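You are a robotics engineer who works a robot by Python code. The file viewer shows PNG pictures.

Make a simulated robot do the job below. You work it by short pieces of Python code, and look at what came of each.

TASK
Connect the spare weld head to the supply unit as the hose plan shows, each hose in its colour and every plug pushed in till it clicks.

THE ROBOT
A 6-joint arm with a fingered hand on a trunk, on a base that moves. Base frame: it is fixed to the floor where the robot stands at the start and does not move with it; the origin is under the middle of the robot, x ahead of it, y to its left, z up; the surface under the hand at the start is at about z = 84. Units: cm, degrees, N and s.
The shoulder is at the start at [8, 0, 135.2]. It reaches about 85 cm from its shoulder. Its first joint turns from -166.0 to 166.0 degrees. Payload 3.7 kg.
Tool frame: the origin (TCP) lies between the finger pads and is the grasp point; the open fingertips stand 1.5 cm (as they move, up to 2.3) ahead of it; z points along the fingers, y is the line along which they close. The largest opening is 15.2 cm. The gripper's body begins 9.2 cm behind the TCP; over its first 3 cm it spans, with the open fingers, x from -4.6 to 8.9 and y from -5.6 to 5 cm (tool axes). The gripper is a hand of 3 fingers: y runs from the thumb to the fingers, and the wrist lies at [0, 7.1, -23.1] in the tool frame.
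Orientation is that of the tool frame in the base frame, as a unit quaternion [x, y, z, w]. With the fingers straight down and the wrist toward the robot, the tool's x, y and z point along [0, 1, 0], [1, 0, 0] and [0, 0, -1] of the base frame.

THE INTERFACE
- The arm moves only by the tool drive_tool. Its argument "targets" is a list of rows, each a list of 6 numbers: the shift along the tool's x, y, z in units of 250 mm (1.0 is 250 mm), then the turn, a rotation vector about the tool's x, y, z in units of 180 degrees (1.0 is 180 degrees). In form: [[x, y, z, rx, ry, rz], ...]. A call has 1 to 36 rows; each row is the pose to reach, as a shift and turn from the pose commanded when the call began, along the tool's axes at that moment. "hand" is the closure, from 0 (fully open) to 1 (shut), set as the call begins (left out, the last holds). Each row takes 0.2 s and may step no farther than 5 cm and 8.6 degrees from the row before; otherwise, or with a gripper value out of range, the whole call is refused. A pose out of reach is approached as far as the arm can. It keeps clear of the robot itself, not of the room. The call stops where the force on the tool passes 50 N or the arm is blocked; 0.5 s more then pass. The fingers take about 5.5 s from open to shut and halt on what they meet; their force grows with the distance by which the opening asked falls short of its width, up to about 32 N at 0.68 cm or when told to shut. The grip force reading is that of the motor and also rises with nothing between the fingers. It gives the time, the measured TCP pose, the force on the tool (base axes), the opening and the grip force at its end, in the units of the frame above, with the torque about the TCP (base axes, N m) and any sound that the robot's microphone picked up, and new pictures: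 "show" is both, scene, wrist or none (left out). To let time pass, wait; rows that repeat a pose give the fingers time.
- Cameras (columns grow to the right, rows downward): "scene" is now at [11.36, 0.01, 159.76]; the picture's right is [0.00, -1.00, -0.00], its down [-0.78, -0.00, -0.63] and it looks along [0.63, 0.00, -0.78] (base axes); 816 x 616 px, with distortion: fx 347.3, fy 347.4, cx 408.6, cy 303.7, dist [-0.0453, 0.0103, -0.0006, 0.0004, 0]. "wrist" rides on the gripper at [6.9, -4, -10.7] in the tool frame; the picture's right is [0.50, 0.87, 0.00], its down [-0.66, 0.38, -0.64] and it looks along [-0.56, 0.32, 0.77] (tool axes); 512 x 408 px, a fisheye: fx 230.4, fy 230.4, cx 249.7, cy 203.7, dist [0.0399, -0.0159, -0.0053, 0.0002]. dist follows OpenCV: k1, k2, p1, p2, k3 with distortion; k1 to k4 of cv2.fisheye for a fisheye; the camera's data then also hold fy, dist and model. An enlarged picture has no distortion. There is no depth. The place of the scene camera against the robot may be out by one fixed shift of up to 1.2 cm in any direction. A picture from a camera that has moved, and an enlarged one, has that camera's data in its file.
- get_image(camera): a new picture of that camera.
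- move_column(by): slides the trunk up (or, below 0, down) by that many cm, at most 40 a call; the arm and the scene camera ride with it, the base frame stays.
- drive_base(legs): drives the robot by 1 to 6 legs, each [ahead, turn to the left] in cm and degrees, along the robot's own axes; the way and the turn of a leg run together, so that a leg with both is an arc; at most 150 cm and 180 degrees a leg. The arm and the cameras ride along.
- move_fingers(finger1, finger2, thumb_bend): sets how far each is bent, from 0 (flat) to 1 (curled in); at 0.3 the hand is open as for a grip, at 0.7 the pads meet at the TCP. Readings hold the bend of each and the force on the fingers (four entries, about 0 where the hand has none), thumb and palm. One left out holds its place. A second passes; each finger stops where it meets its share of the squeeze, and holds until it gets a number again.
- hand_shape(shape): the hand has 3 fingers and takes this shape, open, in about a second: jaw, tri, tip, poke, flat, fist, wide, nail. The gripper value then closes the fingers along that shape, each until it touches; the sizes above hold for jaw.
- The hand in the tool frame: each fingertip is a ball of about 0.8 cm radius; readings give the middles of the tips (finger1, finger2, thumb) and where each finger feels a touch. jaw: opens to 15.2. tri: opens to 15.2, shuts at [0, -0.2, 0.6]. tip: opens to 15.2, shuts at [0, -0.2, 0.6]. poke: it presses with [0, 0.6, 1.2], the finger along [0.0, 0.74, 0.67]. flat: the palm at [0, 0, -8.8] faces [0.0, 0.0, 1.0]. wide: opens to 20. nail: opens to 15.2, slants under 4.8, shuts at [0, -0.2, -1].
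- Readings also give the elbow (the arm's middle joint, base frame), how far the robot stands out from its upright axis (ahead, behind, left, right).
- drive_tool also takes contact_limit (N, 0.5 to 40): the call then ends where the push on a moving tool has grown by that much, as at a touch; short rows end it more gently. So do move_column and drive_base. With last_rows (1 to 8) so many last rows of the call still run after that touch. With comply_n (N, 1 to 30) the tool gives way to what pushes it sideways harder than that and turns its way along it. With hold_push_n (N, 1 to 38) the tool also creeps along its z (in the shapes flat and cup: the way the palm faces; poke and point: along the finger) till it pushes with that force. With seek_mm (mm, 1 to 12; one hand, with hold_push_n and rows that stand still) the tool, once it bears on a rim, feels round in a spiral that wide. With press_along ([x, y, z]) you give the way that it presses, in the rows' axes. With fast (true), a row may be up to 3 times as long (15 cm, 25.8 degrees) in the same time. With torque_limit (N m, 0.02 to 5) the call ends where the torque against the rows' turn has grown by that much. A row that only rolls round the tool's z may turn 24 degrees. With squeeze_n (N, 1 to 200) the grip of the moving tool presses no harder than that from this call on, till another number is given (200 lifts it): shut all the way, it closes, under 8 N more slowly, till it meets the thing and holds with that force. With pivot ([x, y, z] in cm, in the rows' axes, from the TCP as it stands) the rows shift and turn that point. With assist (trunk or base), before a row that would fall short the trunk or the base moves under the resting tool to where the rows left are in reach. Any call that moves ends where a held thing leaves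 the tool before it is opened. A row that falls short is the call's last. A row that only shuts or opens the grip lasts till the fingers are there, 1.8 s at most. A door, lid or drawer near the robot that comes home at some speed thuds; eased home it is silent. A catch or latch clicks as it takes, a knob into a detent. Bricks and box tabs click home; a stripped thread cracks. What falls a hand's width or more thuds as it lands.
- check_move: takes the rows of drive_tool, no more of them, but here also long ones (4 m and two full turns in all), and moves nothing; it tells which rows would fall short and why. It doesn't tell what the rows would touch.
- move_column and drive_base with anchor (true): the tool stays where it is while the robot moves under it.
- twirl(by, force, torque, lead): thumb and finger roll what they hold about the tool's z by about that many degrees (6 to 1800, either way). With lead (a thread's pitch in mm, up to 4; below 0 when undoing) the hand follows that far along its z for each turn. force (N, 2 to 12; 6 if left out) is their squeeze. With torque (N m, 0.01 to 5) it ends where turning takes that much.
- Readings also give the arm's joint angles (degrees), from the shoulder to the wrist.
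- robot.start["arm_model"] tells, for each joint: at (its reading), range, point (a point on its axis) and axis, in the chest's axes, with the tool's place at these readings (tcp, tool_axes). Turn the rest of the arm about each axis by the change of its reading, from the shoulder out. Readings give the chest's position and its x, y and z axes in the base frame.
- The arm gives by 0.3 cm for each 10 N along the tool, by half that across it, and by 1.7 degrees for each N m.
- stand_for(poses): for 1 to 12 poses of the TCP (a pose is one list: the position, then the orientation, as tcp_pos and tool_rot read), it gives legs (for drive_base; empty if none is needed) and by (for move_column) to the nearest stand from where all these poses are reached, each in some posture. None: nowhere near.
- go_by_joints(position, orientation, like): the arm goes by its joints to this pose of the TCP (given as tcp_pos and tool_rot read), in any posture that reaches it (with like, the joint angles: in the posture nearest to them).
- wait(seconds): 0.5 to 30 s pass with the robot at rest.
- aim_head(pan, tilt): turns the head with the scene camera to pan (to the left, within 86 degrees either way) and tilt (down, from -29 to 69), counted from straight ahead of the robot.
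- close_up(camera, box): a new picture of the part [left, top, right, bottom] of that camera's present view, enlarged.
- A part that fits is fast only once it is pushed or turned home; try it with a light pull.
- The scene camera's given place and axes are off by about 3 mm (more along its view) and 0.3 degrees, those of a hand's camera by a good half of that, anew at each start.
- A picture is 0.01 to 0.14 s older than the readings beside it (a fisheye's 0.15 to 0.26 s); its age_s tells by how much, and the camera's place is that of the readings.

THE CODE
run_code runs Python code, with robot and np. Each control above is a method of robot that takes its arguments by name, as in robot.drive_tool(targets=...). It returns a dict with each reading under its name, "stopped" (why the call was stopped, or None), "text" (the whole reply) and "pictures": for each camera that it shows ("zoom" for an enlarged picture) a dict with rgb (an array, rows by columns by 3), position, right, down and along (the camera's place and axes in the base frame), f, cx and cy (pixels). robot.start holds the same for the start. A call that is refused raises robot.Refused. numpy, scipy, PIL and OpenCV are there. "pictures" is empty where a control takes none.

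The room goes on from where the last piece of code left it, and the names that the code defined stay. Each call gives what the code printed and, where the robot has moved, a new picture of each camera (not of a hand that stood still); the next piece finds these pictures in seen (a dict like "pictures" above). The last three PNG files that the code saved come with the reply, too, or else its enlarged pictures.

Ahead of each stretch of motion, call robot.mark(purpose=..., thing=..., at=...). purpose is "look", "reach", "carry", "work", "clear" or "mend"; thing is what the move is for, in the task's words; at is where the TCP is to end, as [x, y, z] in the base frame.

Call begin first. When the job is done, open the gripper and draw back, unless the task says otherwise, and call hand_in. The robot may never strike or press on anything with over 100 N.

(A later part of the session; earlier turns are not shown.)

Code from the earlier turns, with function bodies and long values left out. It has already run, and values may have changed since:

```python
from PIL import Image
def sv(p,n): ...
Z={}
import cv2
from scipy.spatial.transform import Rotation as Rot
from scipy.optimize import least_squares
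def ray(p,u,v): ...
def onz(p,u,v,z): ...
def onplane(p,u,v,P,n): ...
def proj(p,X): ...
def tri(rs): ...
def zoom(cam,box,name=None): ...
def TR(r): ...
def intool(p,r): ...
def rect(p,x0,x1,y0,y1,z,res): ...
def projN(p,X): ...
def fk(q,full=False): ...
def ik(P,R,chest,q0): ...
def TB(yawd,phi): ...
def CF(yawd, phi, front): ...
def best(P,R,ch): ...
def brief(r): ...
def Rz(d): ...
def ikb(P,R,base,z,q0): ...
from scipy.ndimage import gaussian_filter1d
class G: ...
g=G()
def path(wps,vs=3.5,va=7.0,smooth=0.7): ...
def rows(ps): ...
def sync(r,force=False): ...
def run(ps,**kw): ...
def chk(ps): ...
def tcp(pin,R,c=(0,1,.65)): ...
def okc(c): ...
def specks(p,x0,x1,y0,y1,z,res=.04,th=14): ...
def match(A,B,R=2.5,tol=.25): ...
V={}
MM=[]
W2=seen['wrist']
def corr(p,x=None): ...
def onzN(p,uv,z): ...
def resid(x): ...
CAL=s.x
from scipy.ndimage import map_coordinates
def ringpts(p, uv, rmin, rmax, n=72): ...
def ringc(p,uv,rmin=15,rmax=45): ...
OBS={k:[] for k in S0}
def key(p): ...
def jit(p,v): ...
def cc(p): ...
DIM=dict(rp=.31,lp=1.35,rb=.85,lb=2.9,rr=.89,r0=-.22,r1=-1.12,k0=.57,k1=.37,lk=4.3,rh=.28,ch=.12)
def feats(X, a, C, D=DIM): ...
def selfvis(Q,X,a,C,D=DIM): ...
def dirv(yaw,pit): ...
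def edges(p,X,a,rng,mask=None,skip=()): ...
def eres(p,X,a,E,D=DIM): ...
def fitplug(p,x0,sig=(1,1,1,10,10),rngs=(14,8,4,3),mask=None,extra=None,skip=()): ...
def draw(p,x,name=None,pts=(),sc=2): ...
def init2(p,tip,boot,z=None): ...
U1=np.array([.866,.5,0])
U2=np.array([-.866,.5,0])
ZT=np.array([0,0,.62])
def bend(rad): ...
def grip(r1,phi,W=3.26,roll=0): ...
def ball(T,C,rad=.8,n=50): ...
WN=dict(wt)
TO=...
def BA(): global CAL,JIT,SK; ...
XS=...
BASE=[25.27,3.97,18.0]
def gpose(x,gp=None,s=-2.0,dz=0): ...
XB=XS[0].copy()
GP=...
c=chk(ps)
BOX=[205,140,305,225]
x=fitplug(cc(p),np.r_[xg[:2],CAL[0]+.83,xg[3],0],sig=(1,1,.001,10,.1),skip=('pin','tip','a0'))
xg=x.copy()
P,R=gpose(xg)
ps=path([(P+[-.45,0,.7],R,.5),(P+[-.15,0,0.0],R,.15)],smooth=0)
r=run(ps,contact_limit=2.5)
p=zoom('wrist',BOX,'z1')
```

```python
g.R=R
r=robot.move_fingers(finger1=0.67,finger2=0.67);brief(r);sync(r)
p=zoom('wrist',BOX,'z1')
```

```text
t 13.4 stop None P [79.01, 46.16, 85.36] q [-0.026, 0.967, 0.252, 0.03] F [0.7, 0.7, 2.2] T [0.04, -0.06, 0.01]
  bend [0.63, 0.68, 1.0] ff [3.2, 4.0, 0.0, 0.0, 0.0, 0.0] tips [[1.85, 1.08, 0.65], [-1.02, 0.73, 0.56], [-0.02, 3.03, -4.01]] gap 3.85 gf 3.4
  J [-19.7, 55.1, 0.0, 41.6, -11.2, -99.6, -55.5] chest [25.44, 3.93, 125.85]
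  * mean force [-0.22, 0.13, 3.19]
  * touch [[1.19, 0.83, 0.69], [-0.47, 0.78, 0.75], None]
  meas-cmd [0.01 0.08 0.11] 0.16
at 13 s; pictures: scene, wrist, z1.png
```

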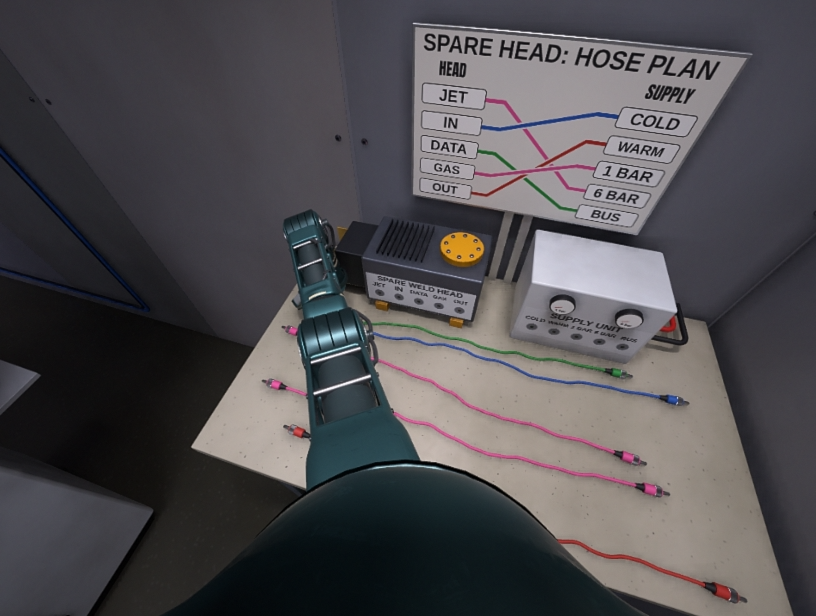

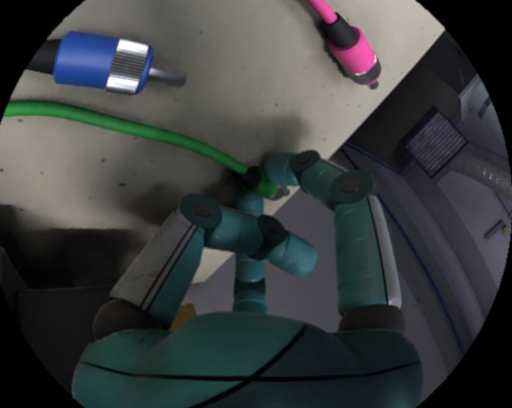

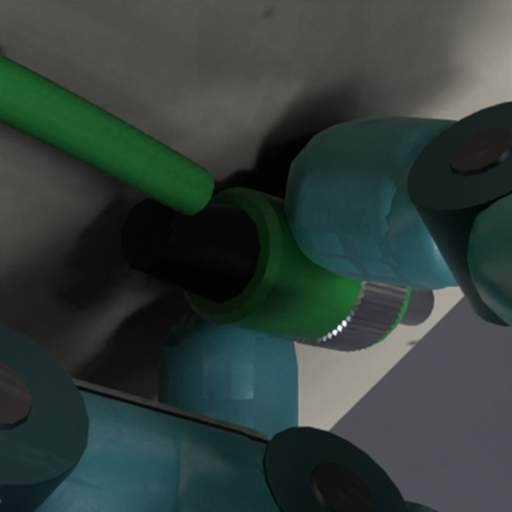

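```python
rr_=robot.close_up(camera='wrist',box=BOX);print(rr_['text']);p=rr_['pictures']['zoom'];Z['w4g']=p
draw(cc(p),None,'ov3')
```

```text
4.93 times; it has an f, cx and cy of its own
at 13 s; pictures: ov3.png
```

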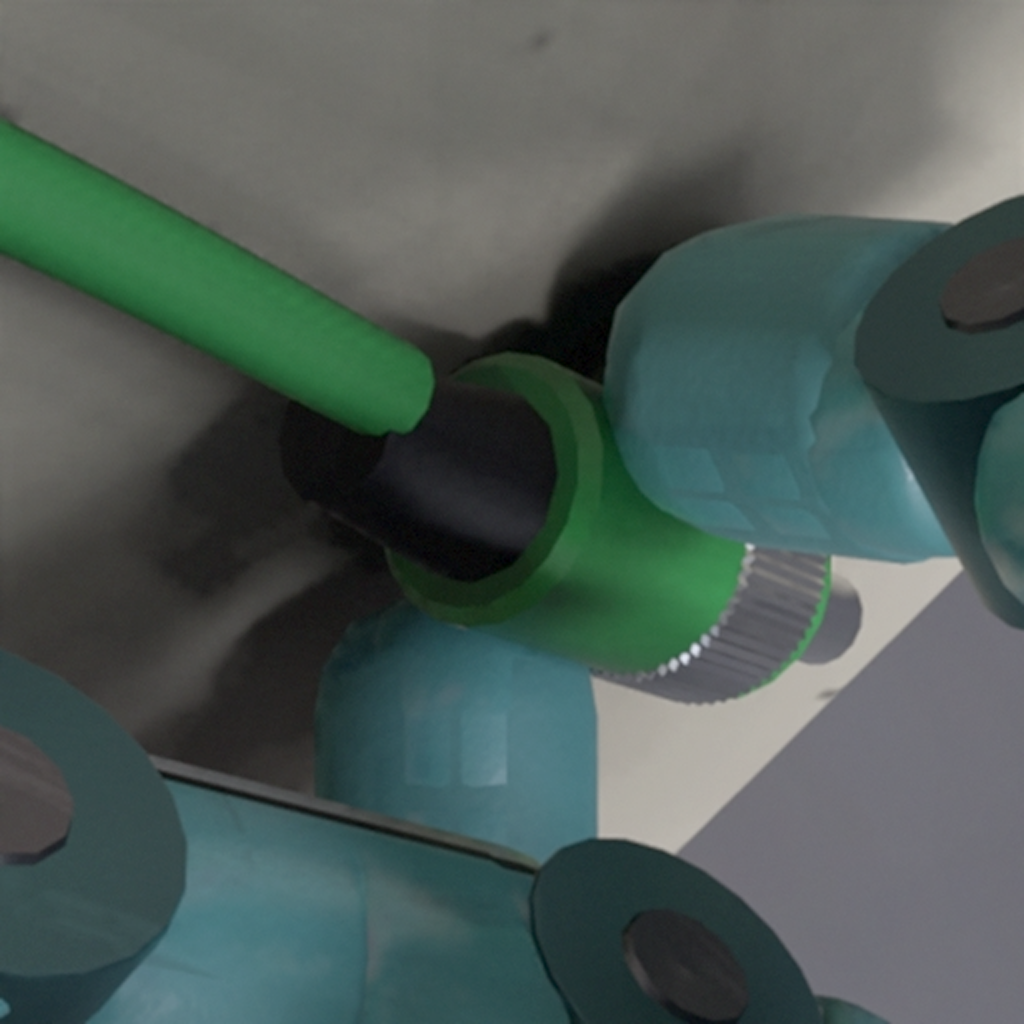

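```python
r=robot.wait(seconds=0.5);brief(r);sync(r)
p=zoom('wrist',BOX);Z['w4h']=p
draw(cc(p),None,'ov4')
```

```text
t 14.0 stop None P [79.03, 45.91, 85.35] q [-0.026, 0.967, 0.252, 0.03] F [-0.6, -1.0, 4.9] T [0.08, 0.06, -0.02]
  bend [0.63, 0.67, 1.0] ff [9.5, 5.8, 0.0, 0.0, 0.0, 0.0] tips [[1.75, 0.93, 0.83], [-1.17, 0.71, 0.75], [-0.02, 3.03, -4.01]] gap 4.01 gf 7.3
  J [-19.7, 55.1, 0.0, 41.8, -11.2, -99.8, -55.6] chest [25.3, 3.8, 125.85]
  * mean force [-0.24, -1.15, 3.37]
  * touch [[1.4, 0.68, 1.08], [-0.63, 0.73, 0.89], None]
  meas-cmd [ 0.03 -0.17  0.1 ] 0.16
at 14 s; pictures: scene, wrist, ov4.png
```

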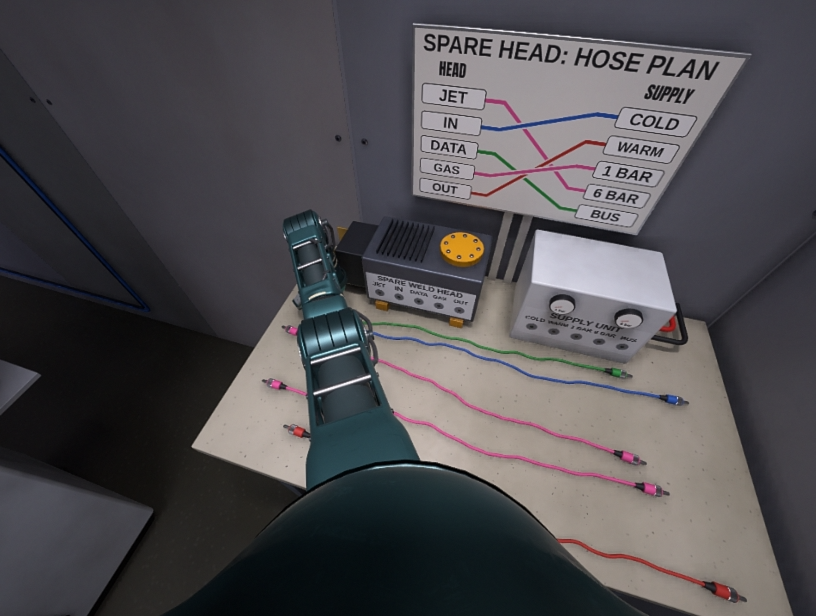

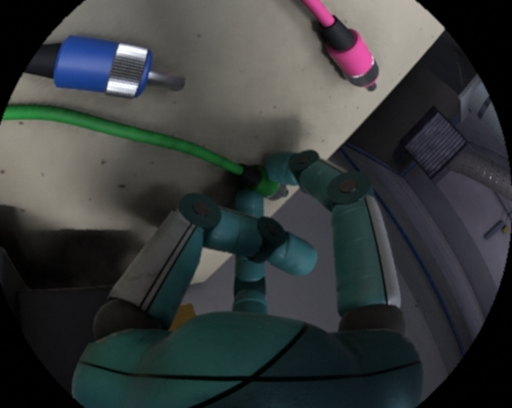

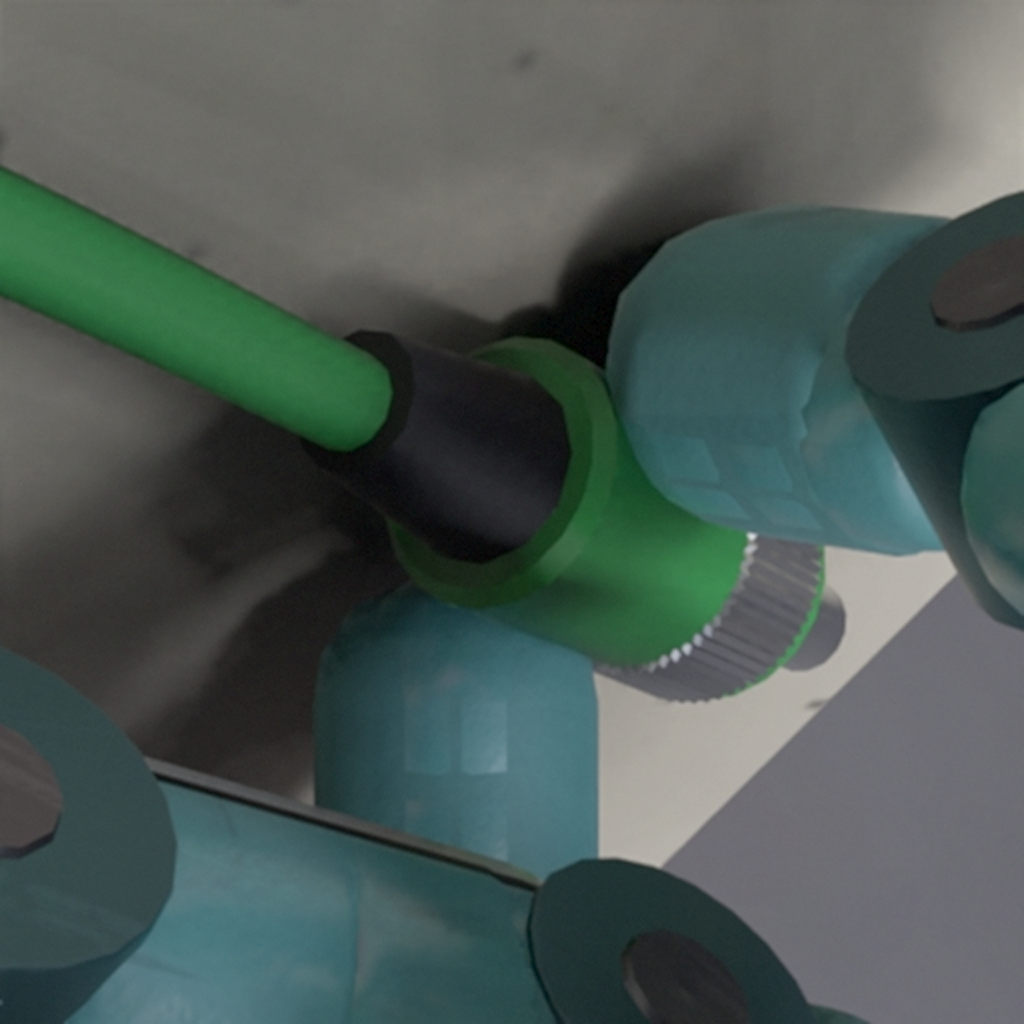

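```python
def fmask(p):
    I=cv2.GaussianBlur(p['rgb'],(0,0),1.5);h=cv2.cvtColor(I,cv2.COLOR_RGB2HSV)
    m=((h[...,0]>80)&(h[...,0]<103)&(h[...,1]>70)&(h[...,2]>18)).astype('u1')
    m=cv2.morphologyEx(m,cv2.MORPH_OPEN,np.ones((7,7)));return cv2.dilate(m,np.ones((7,7)))
def initpts(p,obs,x0):
    s=least_squares(lambda y:np.r_[np.concatenate([projN(p,y[:3]+s_*dirv(*y[3:]))-uv for s_,uv in obs]),(y[2]-2*dirv(*y[3:])[2]-x0[2])*100],x0);return s.x
q=cc(Z['w4h']);x0=initpts(q,[(-DIM['lk'],(177,199)),(-DIM['lb'],(246,234)),(DIM['lp'],(402,313))],np.r_[xg[:2],84.9,80,0]);print(x0)
x=fitplug(q,x0,sig=(.5,.5,.5,10,10),mask=fmask(q));draw(q,x,'ov5')
P,R=TR(g.r);a=dirv(*x[3:])
for T in g.r['fingertips'][:2]+g.r['touch'][:2]:
    d=P+R@T-x[:3];print(P+R@T,'s',d@a,'rad',d-(d@a)*a)
```

```text
[79.27  48.973 84.88  75.206 -0.575]
  plug [79.326 49.081 84.838 75.837  0.211] n 64 med 0.53 sd [0.04  0.061 0.035 0.149 0.274]
[77.262 47.065 84.954] s -2.4591534809629967 rad [-1.462  0.369  0.126]
[80.184 46.937 85.125] s -1.8680073384490417 rad [ 1.314 -0.333  0.294]
[77.638 46.981 84.64 ] s -2.4490603026956097 rad [-1.088  0.275 -0.189]
[79.65  47.004 84.974] s -1.9341969881042866 rad [ 0.797 -0.202  0.144]
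at 14 s; pictures: ov5.png
```

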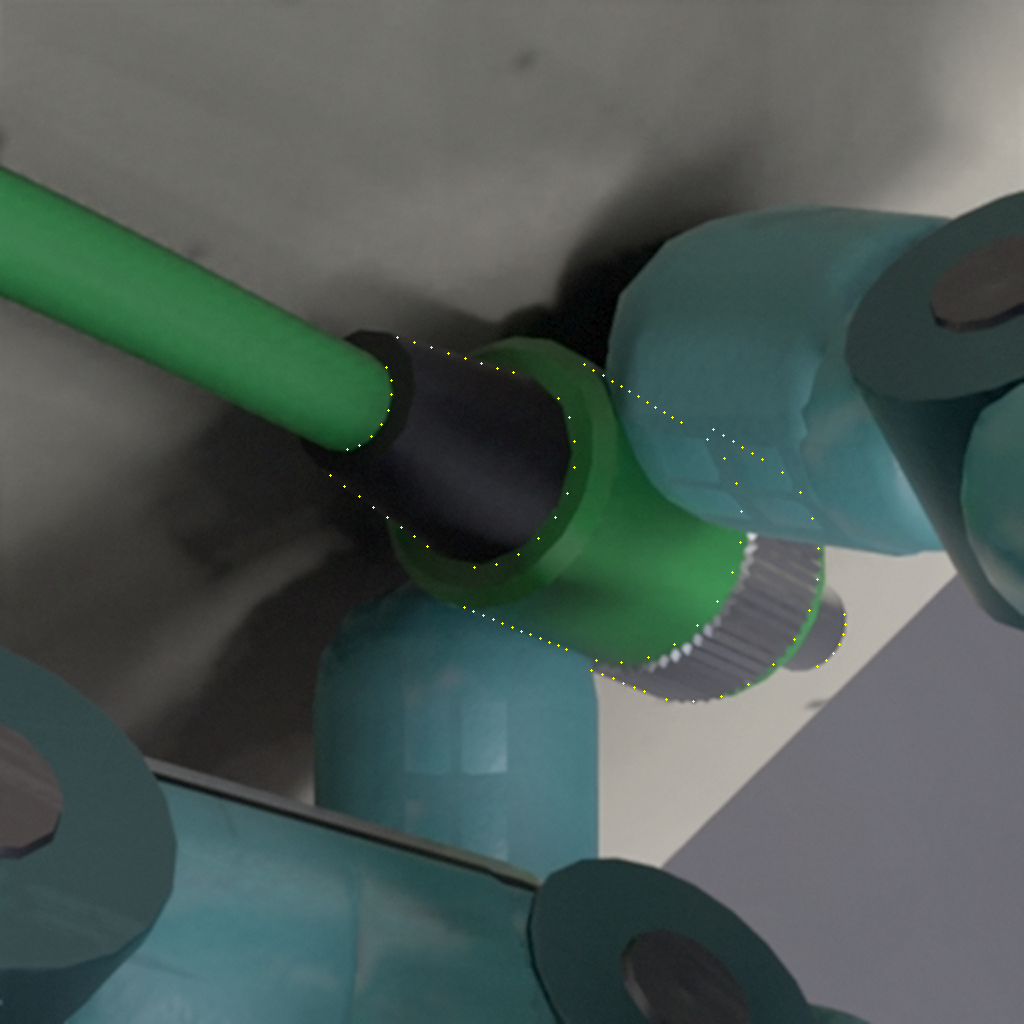

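```python
def inhand(x0,name='ov',sig=(.5,.5,.5,8,8),rngs=(20,12,6,3),skip=()):
    p=zoom('wrist',BOX);q=cc(p);g.q=q
    x=fitplug(q,x0,sig=sig,mask=fmask(q),rngs=rngs,skip=skip);draw(q,x,name)
    P,R=TR(g.r);a=dirv(*x[3:])
    for T in g.r['fingertips'][:2]+[t for t in (g.r.get('touch') or [])[:2] if t]:
        d=P+R@T-x[:3];print('   s',round(d@a,2),'rad',d-(d@a)*a)
    return x
r=robot.move_fingers(finger1=0.72,finger2=0.72);brief(r);sync(r)
x=inhand(x,'ov6')
```

```text
t 14.9 stop None P [79.0, 45.94, 85.4] q [-0.026, 0.967, 0.252, 0.029] F [-1.7, 0.2, 5.5] T [0.04, 0.06, 0.03]
  bend [0.64, 0.67, 1.0] ff [14.0, 10.7, 0.1, 0.1, 0.1, 0.1] tips [[1.56, 0.9, 0.94], [-1.17, 0.71, 0.75], [-0.02, 3.03, -4.01]] gap 3.99 gf 12.2
  J [-19.7, 55.1, 0.0, 41.8, -11.1, -99.9, -55.7] chest [25.29, 3.81, 125.84]
  * mean force [-1.6, -0.93, 5.63]
  * touch [[1.2, 0.82, 1.0], [-0.7, 0.81, 0.91], None]
  meas-cmd [ 0.   -0.14  0.15] 0.15
  plug [79.32  49.173 84.792 78.667  0.112] n 63 med 0.36 sd [0.04  0.062 0.035 0.168 0.274]
   s -2.38 rad [-1.426  0.286  0.123]
   s -2.0 rad [ 1.225 -0.246  0.384]
   s -2.33 rad [-1.068  0.214  0.056]
   s -1.94 rad [ 0.747 -0.15   0.261]
at 15 s; pictures: scene, wrist, ov6.png
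```

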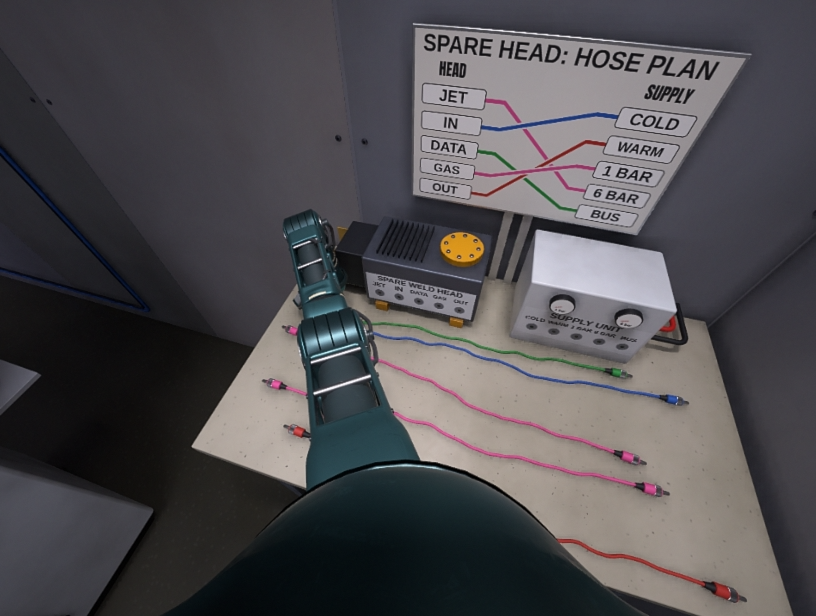

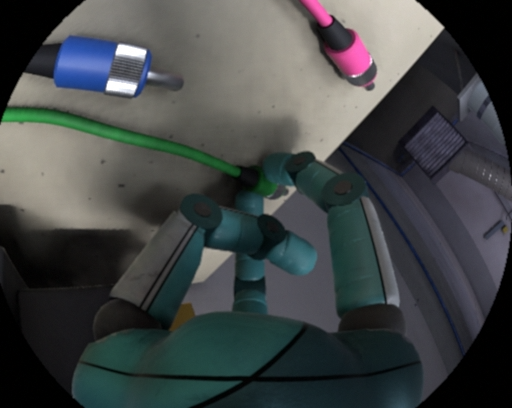

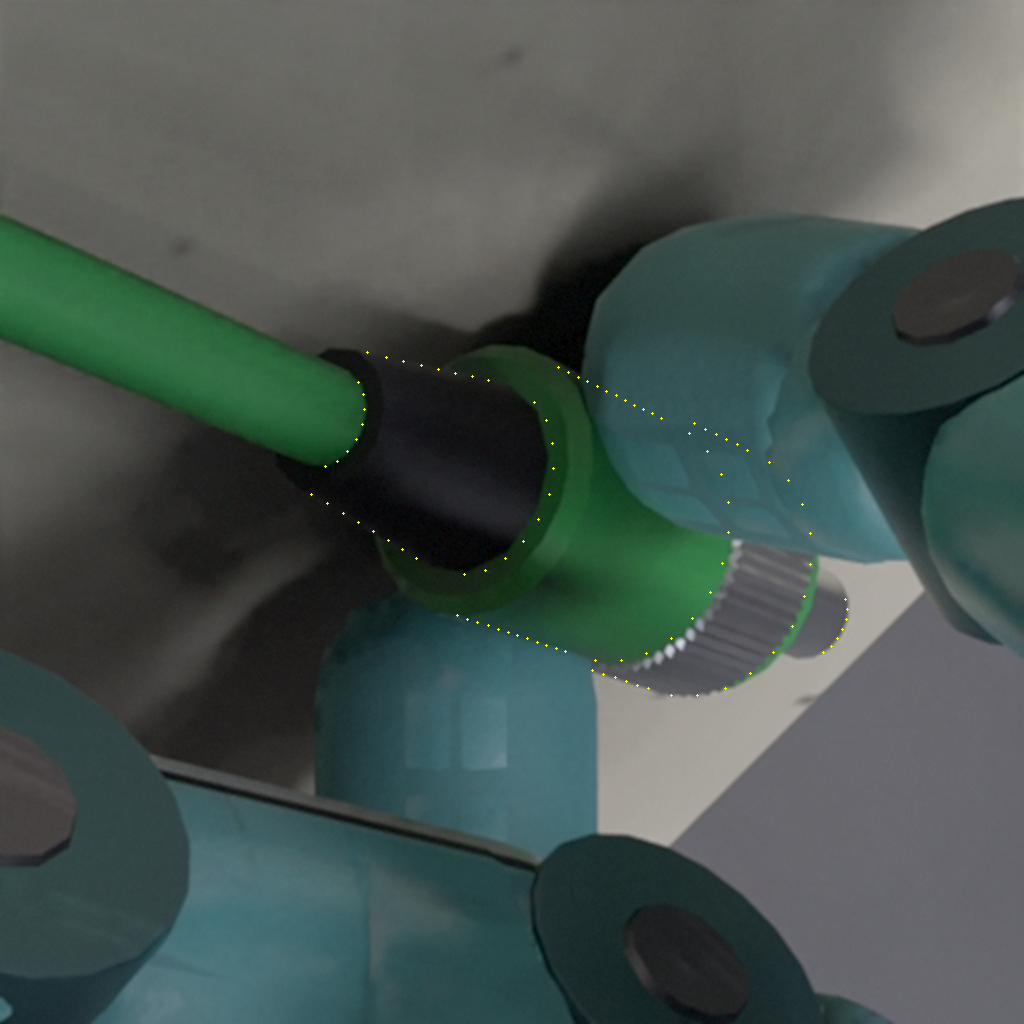

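```python
robot.mark(purpose='carry',thing='green hose plug to DATA on the weld head',at=[79,20.2,90])
r=robot.move_column(by=6.5);brief(r);g.P=g.P+[0,0,6.5];sync(r)
x=inhand(x+[0,0,6.4,0,0],'ov7')
```

```text
t 16.2 stop None P [79.01, 46.07, 91.75] q [-0.025, 0.967, 0.251, 0.029] F [0.1, -0.1, 0.7] T [-0.04, -0.02, 0.01]
  bend [0.64, 0.66, 1.0] ff [10.3, 10.1, 0.1, 0.1, 0.0, 0.0] tips [[1.52, 0.92, 0.91], [-1.21, 0.69, 0.81], [-0.02, 3.03, -4.01]] gap 3.99 gf 10.3
  J [-19.8, 55.0, 0.0, 41.2, -11.3, -99.4, -55.4] chest [25.52, 4.1, 132.47]
  * touch [[1.03, 0.8, 0.87], [-0.63, 0.78, 0.93], None]
  meas-cmd [ 0.01 -0.01  0.  ] 0.11
  plug [79.472 49.393 91.02  81.186  1.701] n 63 med 0.31 sd [0.03  0.046 0.026 0.18  0.304]
   s -2.4 rad [-1.628  0.242  0.349]
   s -2.13 rad [ 1.063 -0.18   0.504]
   s -2.43 rad [-1.129  0.164  0.36 ]
   s -2.11 rad [ 0.481 -0.087  0.402]
at 16 s; pictures: scene, wrist, ov7.png
```

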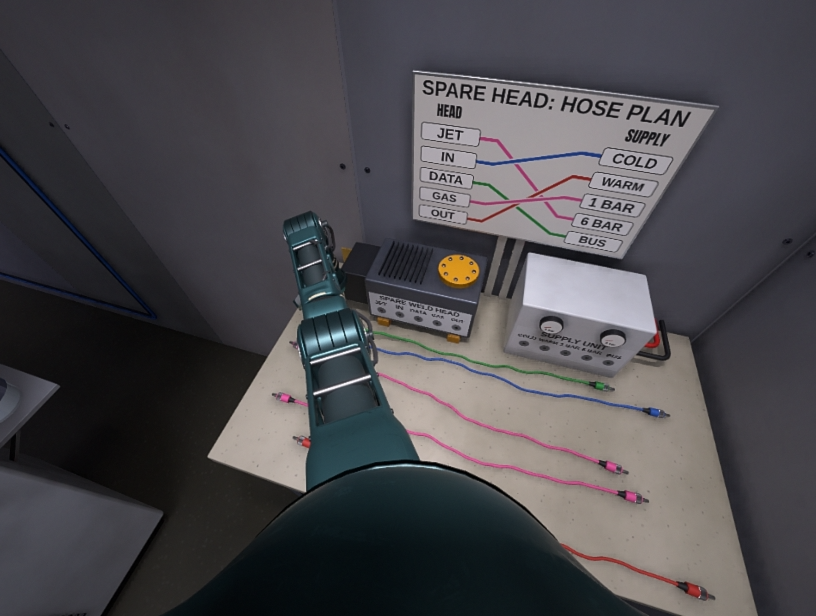

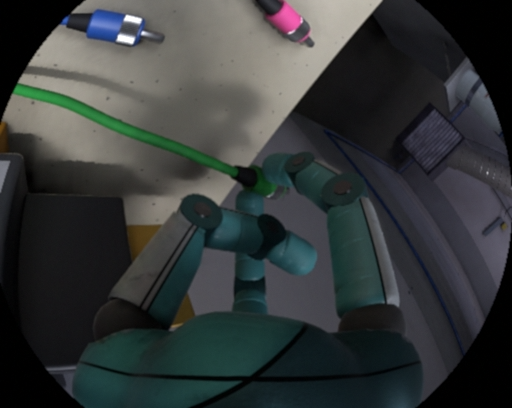

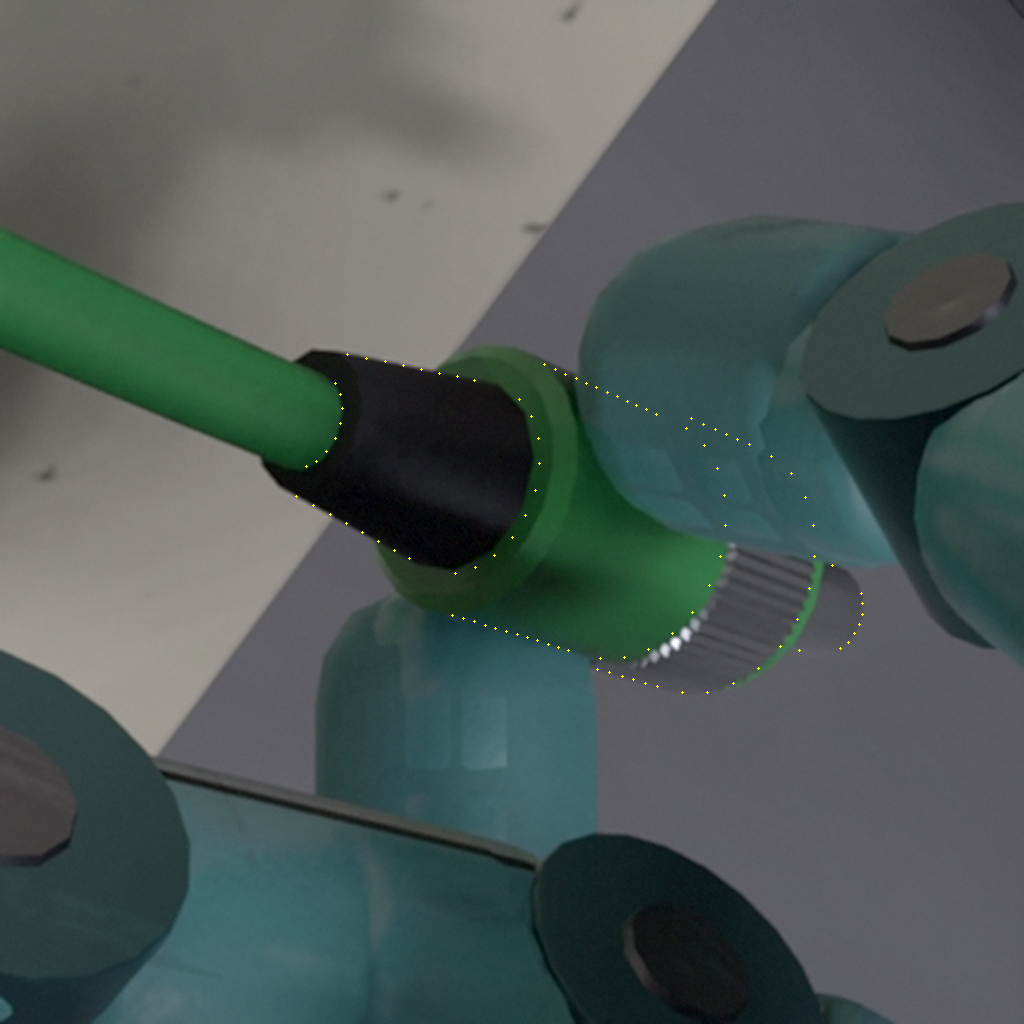

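```python
HN=['JET','IN','DATA','GAS','OUT'];SN=['COLD','WARM','B1','B6','BUS']
def sockets(y):
    d=np.array([np.sin(np.radians(y[6])),-np.cos(np.radians(y[6])),0]);o={}
    for i in range(5): o[HN[i]]=y[0:3]+(i-2)*y[7]*d;o[SN[i]]=y[3:6]+(i-2)*y[7]*d
    return o
SY=np.r_[SK['DATA'],SK['B1'],2.0,4.6]
def BA():
    global CAL,JIT,SK,SY
    names={n for m in MM for n in m[:2]}|{n for k in OBS for n,_ in OBS[k]}
    ks=sorted({key(Z[n]) for n in names})
    def cam(n,x): i=ks.index(key(Z[n]));return jit(corr(Z[n],x),x[21+6*i:27+6*i])
    def f(x):
        C={n:cam(n,x) for n in names};S=sockets(x[13:21])
        o=[(onzN(C[a],ua,x[0])-onzN(C[b],ub,x[0]))[:,:2].ravel()/.015 for a,b,ua,ub in MM]
        for k in OBS: o+=[np.cross(S[k]-a,d)/.015 for a,d in [ray(C[n],*uv) for n,uv in OBS[k]]]
        q=corr(WN,x);o+=[(projN(q,T)-uv)/1.2 for T,uv in TO]
        return np.concatenate(o+[x[1:4]/[.18,.18,.3],x[4:7]/.18,x[7:10]/.8,x[10:13]/.3,x[21:]/.045,[(x[0]-84.0)/.05]])
    s=least_squares(f,np.r_[CAL,SY,np.zeros(6*len(ks))],loss='soft_l1',f_scale=2.5);CAL=s.x[:13];SY=s.x[13:21];JIT={k:s.x[21+6*i:27+6*i] for i,k in enumerate(ks)}
    SK=sockets(SY);print(CAL,'\n',SY,'\n',np.sqrt(np.diag(np.linalg.inv(s.jac.T@s.jac)))[:21],np.std(s.fun))
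BA()
def tcam(p):
    q=dict(p);w_=corr(WN)
    for k in('position','right','down','along'): q[k]=w_[k]
    return q
def x2(X,a): return np.r_[X,np.degrees(np.arctan2(a[1],a[0])),np.degrees(np.arcsin(a[2]))]
def totool(x): P,R=TR(g.r);return x2(R.T@(x[:3]-P),R.T@dirv(*x[3:]))
def tobase(x,PR=None): P,R=PR or TR(g.r);return x2(R@x[:3]+P,R@dirv(*x[3:]))
LAT0=0.05
def inhand(name='ov',x0=None,sig=(.5,.5,.5,8,8),rngs=(20,12,6,3),skip=()):
    p=zoom('wrist',BOX);g.p=p;q=tcam(p);T=np.array(g.r['fingertips']);m=(T[0]+T[1])/2
    def ex(y):
        a=dirv(*y[3:]);l=np.cross(a,[0,0,1.]);l/=np.linalg.norm(l);return np.repeat(((m-y[:3])@l-LAT0)/.06,60)
    g.h=fitplug(q,g.h if x0 is None else x0,sig=sig,mask=fmask(q),rngs=rngs,skip=skip,extra=ex);draw(q,g.h,name)
    a=dirv(*g.h[3:]);l=np.cross(a,[0,0,1.]);l/=np.linalg.norm(l);M=np.c_[a,l,np.cross(a,l)]
    print('   tips',(T[:2]-g.h[:3])@M[:,0],'mid',(m-g.h[:3])@M,'touch',[(np.array(t)-g.h[:3])@M for t in (g.r.get('touch') or [])[:2] if t]);print('   base',tobase(g.h))
g.h=totool(x);inhand('ov8')
def hold(X,yaw,pit=0,roll=0):
    a=dirv(*g.h[3:]);l=np.cross(a,[0,0,1.]);l/=np.linalg.norm(l);M=np.c_[a,l,np.cross(a,l)]
    R=Rz(yaw)@Rot.from_euler('y',-pit,degrees=True).as_matrix()@Rot.from_euler('x',roll,degrees=True).as_matrix()@M.T
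    return np.array(X,float)-R@g.h[:3],R
NR=dirv(SY[6],0)
def zr(P,R):
    zs=[z for z in range(116,149,2) if (lambda s:s[1]<.05 and s[0][5]>-113 and s[0][3]>20)(ikb(P,R,BASE,z,[0,60,0,60,0,-80,0]))];return (zs[0],zs[-1]) if zs else None
def rollnow():
    xb=tobase(g.h,(g.P,g.R));return np.degrees(Rot.from_matrix(g.R@hold(xb[:3],xb[3],xb[4])[1].T).as_rotvec()@dirv(*xb[3:]))
print('roll',rollnow())
for X,y in (([77.5,42,91.5],55),([77,33,91],25),([78,24,90.3],6),(SK['DATA']-2.8*NR,2),(SK['DATA'],2)):
    print(X,y,zr(*hold(X,y,0,-4)))
```

```text
[84.042 -0.007  0.145 -0.26   0.153 -0.037  0.025  0.296  0.44   0.035 -0.134  0.064  0.067] 
 [ 83.129  20.218  90.06   84.335 -13.764  90.046   1.971   4.601] 
 [0.041 0.03  0.032 0.047 0.044 0.051 0.046 0.068 0.067 0.071 0.041 0.049 0.046 0.068 0.047 0.048 0.077 0.053 0.051 0.065 0.006] 0.6012001903323204
  plug [ -0.247   2.351   1.995 102.614  28.208] n 61 med 0.55 sd [0.01  0.011 0.019 0.185 0.178]
   tips [-2.083 -1.803] mid [-1.943  0.055  0.246] touch [array([-2.111,  0.908,  0.145]), array([-1.781, -0.717,  0.254])]
   base [79.195 49.102 91.165 80.887  0.992]
roll 2.1478360887269363
[77.5, 42, 91.5] 55 (138, 148)
[77, 33, 91] 25 (144, 148)
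[78, 24, 90.3] 6 (146, 148)
[80.331 20.122 90.06 ] 2 (144, 148)
[83.129 20.218 90.06 ] 2 (144, 148)
at 16 s; pictures: ov8.png
```

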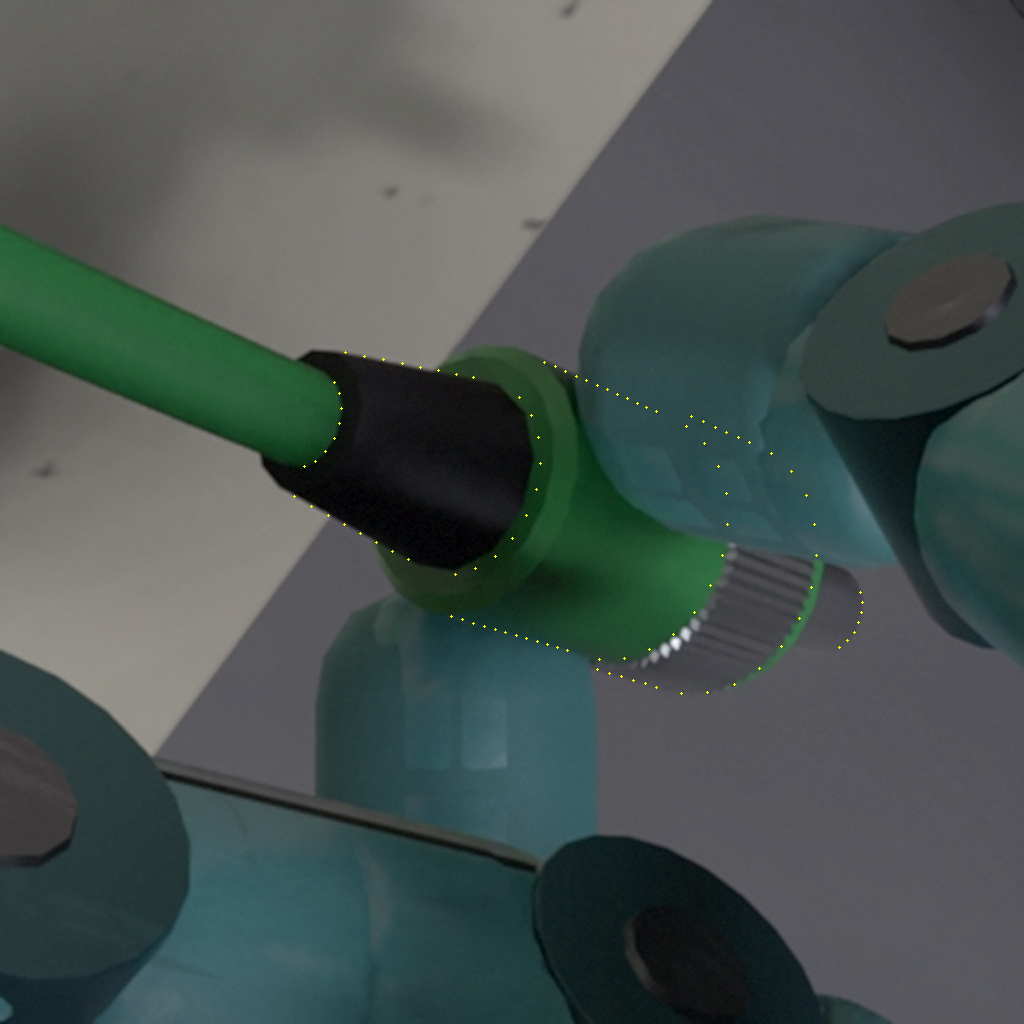

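```python
def feas(P,R,z):
    q,e=ikb(P,R,BASE,z,[0,60,0,60,0,-80,0]);return e<.05 and q[5]>-113.5 and q[3]>20
cand=[]
for yy in (46,44,42,40,38):
  for yw in (80,70,60,50):
    P,R=hold([77,yy,89],yw,0,-3)
    if feas(P,R,132.4) and feas(P,R,145): cand.append((yy,yw))
print(cand)
for ro in (-4,0,4): print(ro,zr(*hold([79,26,90.2],8,0,ro)),zr(*hold(SK['DATA']-2.8*NR,2,0,ro)))
print('blue',zr(*gpose(XB)))
```

```text
[(46, 70), (46, 60), (44, 80), (44, 70), (42, 80), (42, 70), (40, 80), (38, 80)]
-4 (144, 148) (144, 148)
0 (144, 148) (144, 148)
4 (144, 148) (144, 148)
blue (130, 146)
at 16 s; pictures: none, as the robot has not moved
```

```python
def go(wps,vs=3.0,va=6.5,smooth=.7,**kw):
    ps=path(wps,vs,va,smooth);c=robot.check_move(targets=rows(ps[:36]))
    if not okc(c): print(c['text']);raise RuntimeError('out of reach')
    r=run(ps,**kw)
    if r['stopped'] and not kw: raise RuntimeError(r['stopped'])
    return r
def col(by,anchor=False):
    r=robot.move_column(by=float(by),anchor=True) if anchor else robot.move_column(by=float(by))
    if not anchor: g.P=g.P+[0,0,by]
    brief(r);sync(r)
    if r['stopped']: raise RuntimeError(r['stopped'])
    return r
go([hold([77,43,89],70,0,-3)])
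col(12.6,True)
go([hold([78.5,35,90],35,0,-3),hold([79.3,26,90.2],8,0,-2),hold(SK['DATA']-2.8*NR,SY[6],0,0)])
inhand('ov9')
```

```text
t 17.9 stop None P [76.17, 40.15, 89.7] q [0.055, 0.968, 0.227, 0.094] F [-0.3, 1.5, -0.6] T [0.01, 0.02, 0.01]
  bend [0.64, 0.66, 1.0] ff [10.2, 9.9, 0.0, 0.1, 0.1, 0.1] tips [[1.52, 0.92, 0.91], [-1.21, 0.69, 0.81], [-0.02, 3.03, -4.01]] gap 3.99 gf 10.2
  J [-19.7, 37.1, 0.0, 73.0, -16.7, -112.6, -48.8] chest [25.52, 4.1, 132.47]
  * touch [[1.05, 0.8, 0.84], [-0.68, 0.81, 0.91], None]
  * joints allow a turn about the tool's z of [0.0, -120.0]
  meas-cmd [-0.023  0.062  0.038] 0.19
t 20.4 stop None P [76.22, 40.23, 89.53] q [0.054, 0.968, 0.227, 0.093] F [-0.3, 0.9, -0.7] T [0.0, 0.0, 0.0]
  bend [0.64, 0.66, 1.0] ff [10.2, 9.9, 0.1, 0.0, 0.0, 0.1] tips [[1.52, 0.92, 0.91], [-1.21, 0.69, 0.81], [-0.02, 3.03, -4.01]] gap 3.97 gf 9.7
  J [-19.7, 38.1, 0.0, 43.7, -15.4, -85.4, -41.0] chest [25.39, 3.99, 144.89]
  * touch [[1.03, 0.79, 0.88], [-0.74, 0.88, 0.96], None]
  meas-cmd [ 0.027  0.142 -0.132] 0.24
t 23.6 stop None P [77.41, 19.83, 90.64] q [0.594, 0.768, 0.154, 0.184] F [0.3, -0.6, 0.6] T [-0.02, 0.04, -0.01]
  bend [0.64, 0.66, 1.0] ff [10.4, 9.9, 0.1, 0.1, 0.0, 0.0] tips [[1.52, 0.92, 0.91], [-1.21, 0.69, 0.81], [-0.02, 3.03, -4.01]] gap 4.0 gf 9.6
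  J [-2.2, 21.6, 0.0, 75.6, -4.2, -110.6, 6.5] chest [25.39, 3.99, 144.89]
  * touch [[0.98, 0.81, 0.9], [-0.68, 0.77, 0.82], None]
  * joints allow a turn about the tool's z of [160.0, -180.0]
  meas-cmd [ 0.08   0.084 -0.069] 0.46
  plug [ -0.225   2.386   1.99  101.649  27.942] n 63 med 0.58 sd [0.011 0.017 0.019 0.332 0.293]
   tips [-2.086 -1.845] mid [-1.965  0.053  0.237] touch [array([-2.089,  0.862,  0.126]), array([-1.865, -0.772,  0.335])]
   base [80.429 20.238 89.987  2.83  -0.18 ]
at 24 s; pictures: scene, wrist, ov9.png
```

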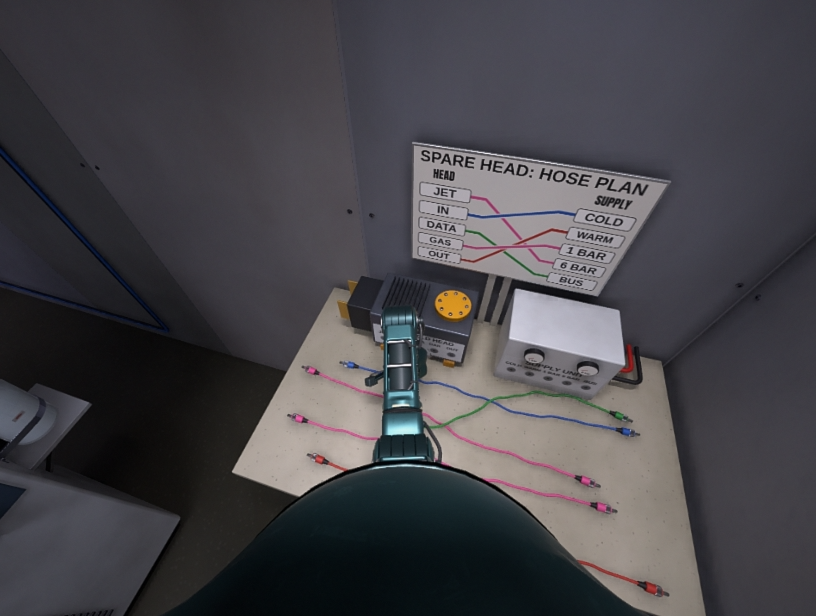

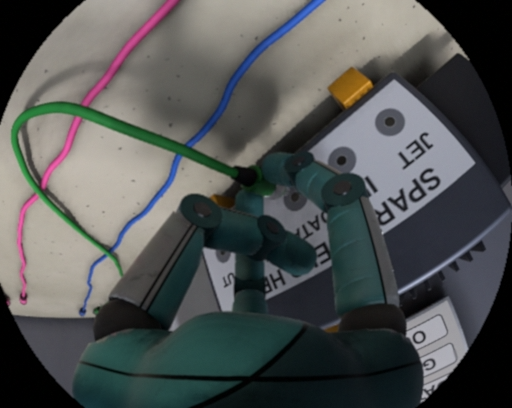

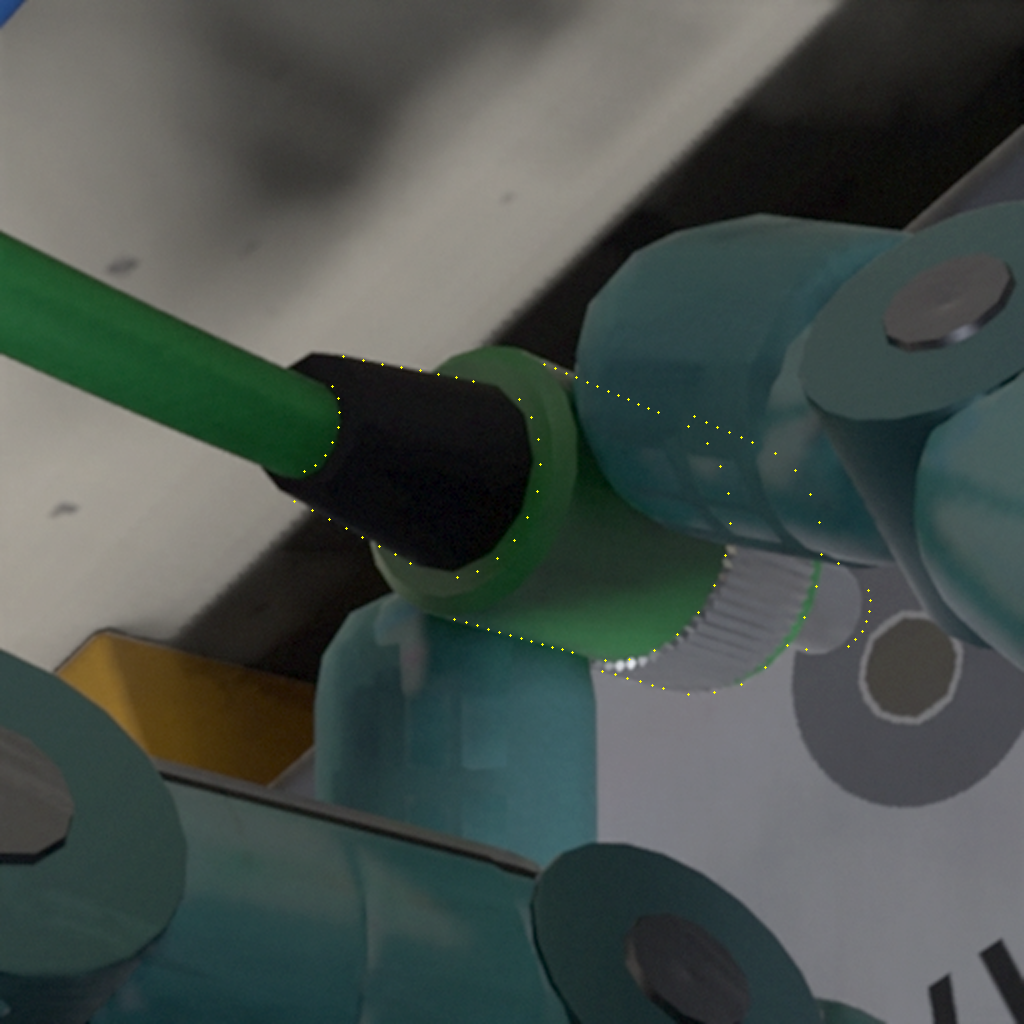

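```python
def sockfit(q,S,mask=None,rads=(1.1,.43),rng=10):
    # fit the socket's ring edge and bright rim in a pinhole picture; returns the centre pixel
    l=np.cross([0,0,1.],NR);up=np.array([0,0,1.]);gr=cv2.GaussianBlur(q['rgb'].astype('f4').mean(2),(0,0),.8);H,W=gr.shape
    y=np.array([0,0,rads[0],rads[1]],float)
    def pt(y,k,t,dr=0): return S+y[0]*l+y[1]*up+(y[2+k]+dr)*(np.cos(t)*l+np.sin(t)*up)
    for rg in (rng,5,3):
        E=[]
        for k in(0,1):
            for t in np.linspace(0,2*np.pi,60,endpoint=False):
                u=projN(q,pt(y,k,t));n=projN(q,pt(y,k,t,.01))-u;n/=np.linalg.norm(n)
                if not(3<u[0]<W-4 and 3<u[1]<H-4) or (mask is not None and mask[int(u[1]),int(u[0])]): continue
                kk=np.arange(-rg-3,rg+3.01,.25);v=map_coordinates(gr,[u[1]+kk*n[1],u[0]+kk*n[0]],order=1,mode='nearest')
                d=np.gradient(gaussian_filter1d(v,2))*12 if k==0 else v-np.maximum(np.roll(v,12),np.roll(v,-12))
                j=d[12:-12].argmax()+12
                if d[j]>8 and 12<j<len(kk)-13: E.append((k,t,u+kk[j]*n,n))
        s=least_squares(lambda y:np.r_[[(projN(q,pt(y,k,t))-u)@n for k,t,u,n in E],(y[2:]-rads)/.02],y,loss='cauchy',f_scale=max(.7,rg/4));y=s.x
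    print('  sock',y,len(E),round(float(np.median(np.abs(s.fun))),2))
    return projN(q,S+y[0]*l+y[1]*up),[pt(y,k,t) for k in(0,1) for t in np.linspace(0,6.28,40)],S+y[0]*l+y[1]*up
Z['w5a']=g.p;zoom('wrist',[310,90,420,190],'w5b');zoom('wrist',[120,10,300,170],'w5c')
for k,n in (('DATA','w5a'),('IN','w5b'),('JET','w5b')):
    uv,pts,_=sockfit(cc(Z[n]),SK[k],fmask(Z[n]),rng=16);OBS[k].append((n,uv));print(k,uv)
V['w5c']=specks(Z['w5c'],60,84,15,40,84,res=.03,th=12)
for a,b in (('w5c','pl'),):
    i,j,M=match(V[a],V[b],R=1.5);print(a,b,len(i),M[:,:2].ravel(),(V[b][j]-V[a][i]).mean(0))
    if len(i)>=5: MM.append((a,b,projN(Z[a],V[a][i]),projN(Z[b],V[b][j])))
BA();NR=dirv(SY[6],0);print(JIT[key(g.p)])
q=tcam(g.p);I=g.p['rgb'][230:410,330:510].astype('f4');I=np.clip((I-20)*2.2,0,255).astype('u1');Image.fromarray(cv2.resize(I,None,fx=5,fy=5,interpolation=cv2.INTER_CUBIC)).save('ov10.png')
```

```text
sock [-0.18  -0.052  1.112  0.435] 85 0.38
DATA [454.673 333.241]
  sock [-0.17  -0.052  1.11   0.441] 104 0.3
IN [110.459 371.286]
  sock [-0.172 -0.053  1.113  0.441] 120 0.28
JET [318.841 214.018]
w5c pl 5 [ 1.022 -0.001  0.004  1.021] [0.711 0.788 0.   ]
[84.07  -0.014  0.132 -0.325  0.149 -0.055  0.048  0.285  0.477  0.061 -0.139  0.093  0.09 ] 
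 [ 83.069  20.162  90.069  84.248 -13.789  90.066   1.945   4.597] 
 [0.041 0.028 0.032 0.041 0.043 0.048 0.043 0.066 0.064 0.068 0.04  0.046 0.043 0.054 0.04  0.043 0.065 0.048 0.05  0.062 0.005] 0.6020537365953293
[-0.001  0.081  0.029  0.015 -0.011  0.013]
at 24 s; pictures: w5b.png, w5c.png, ov10.png
```

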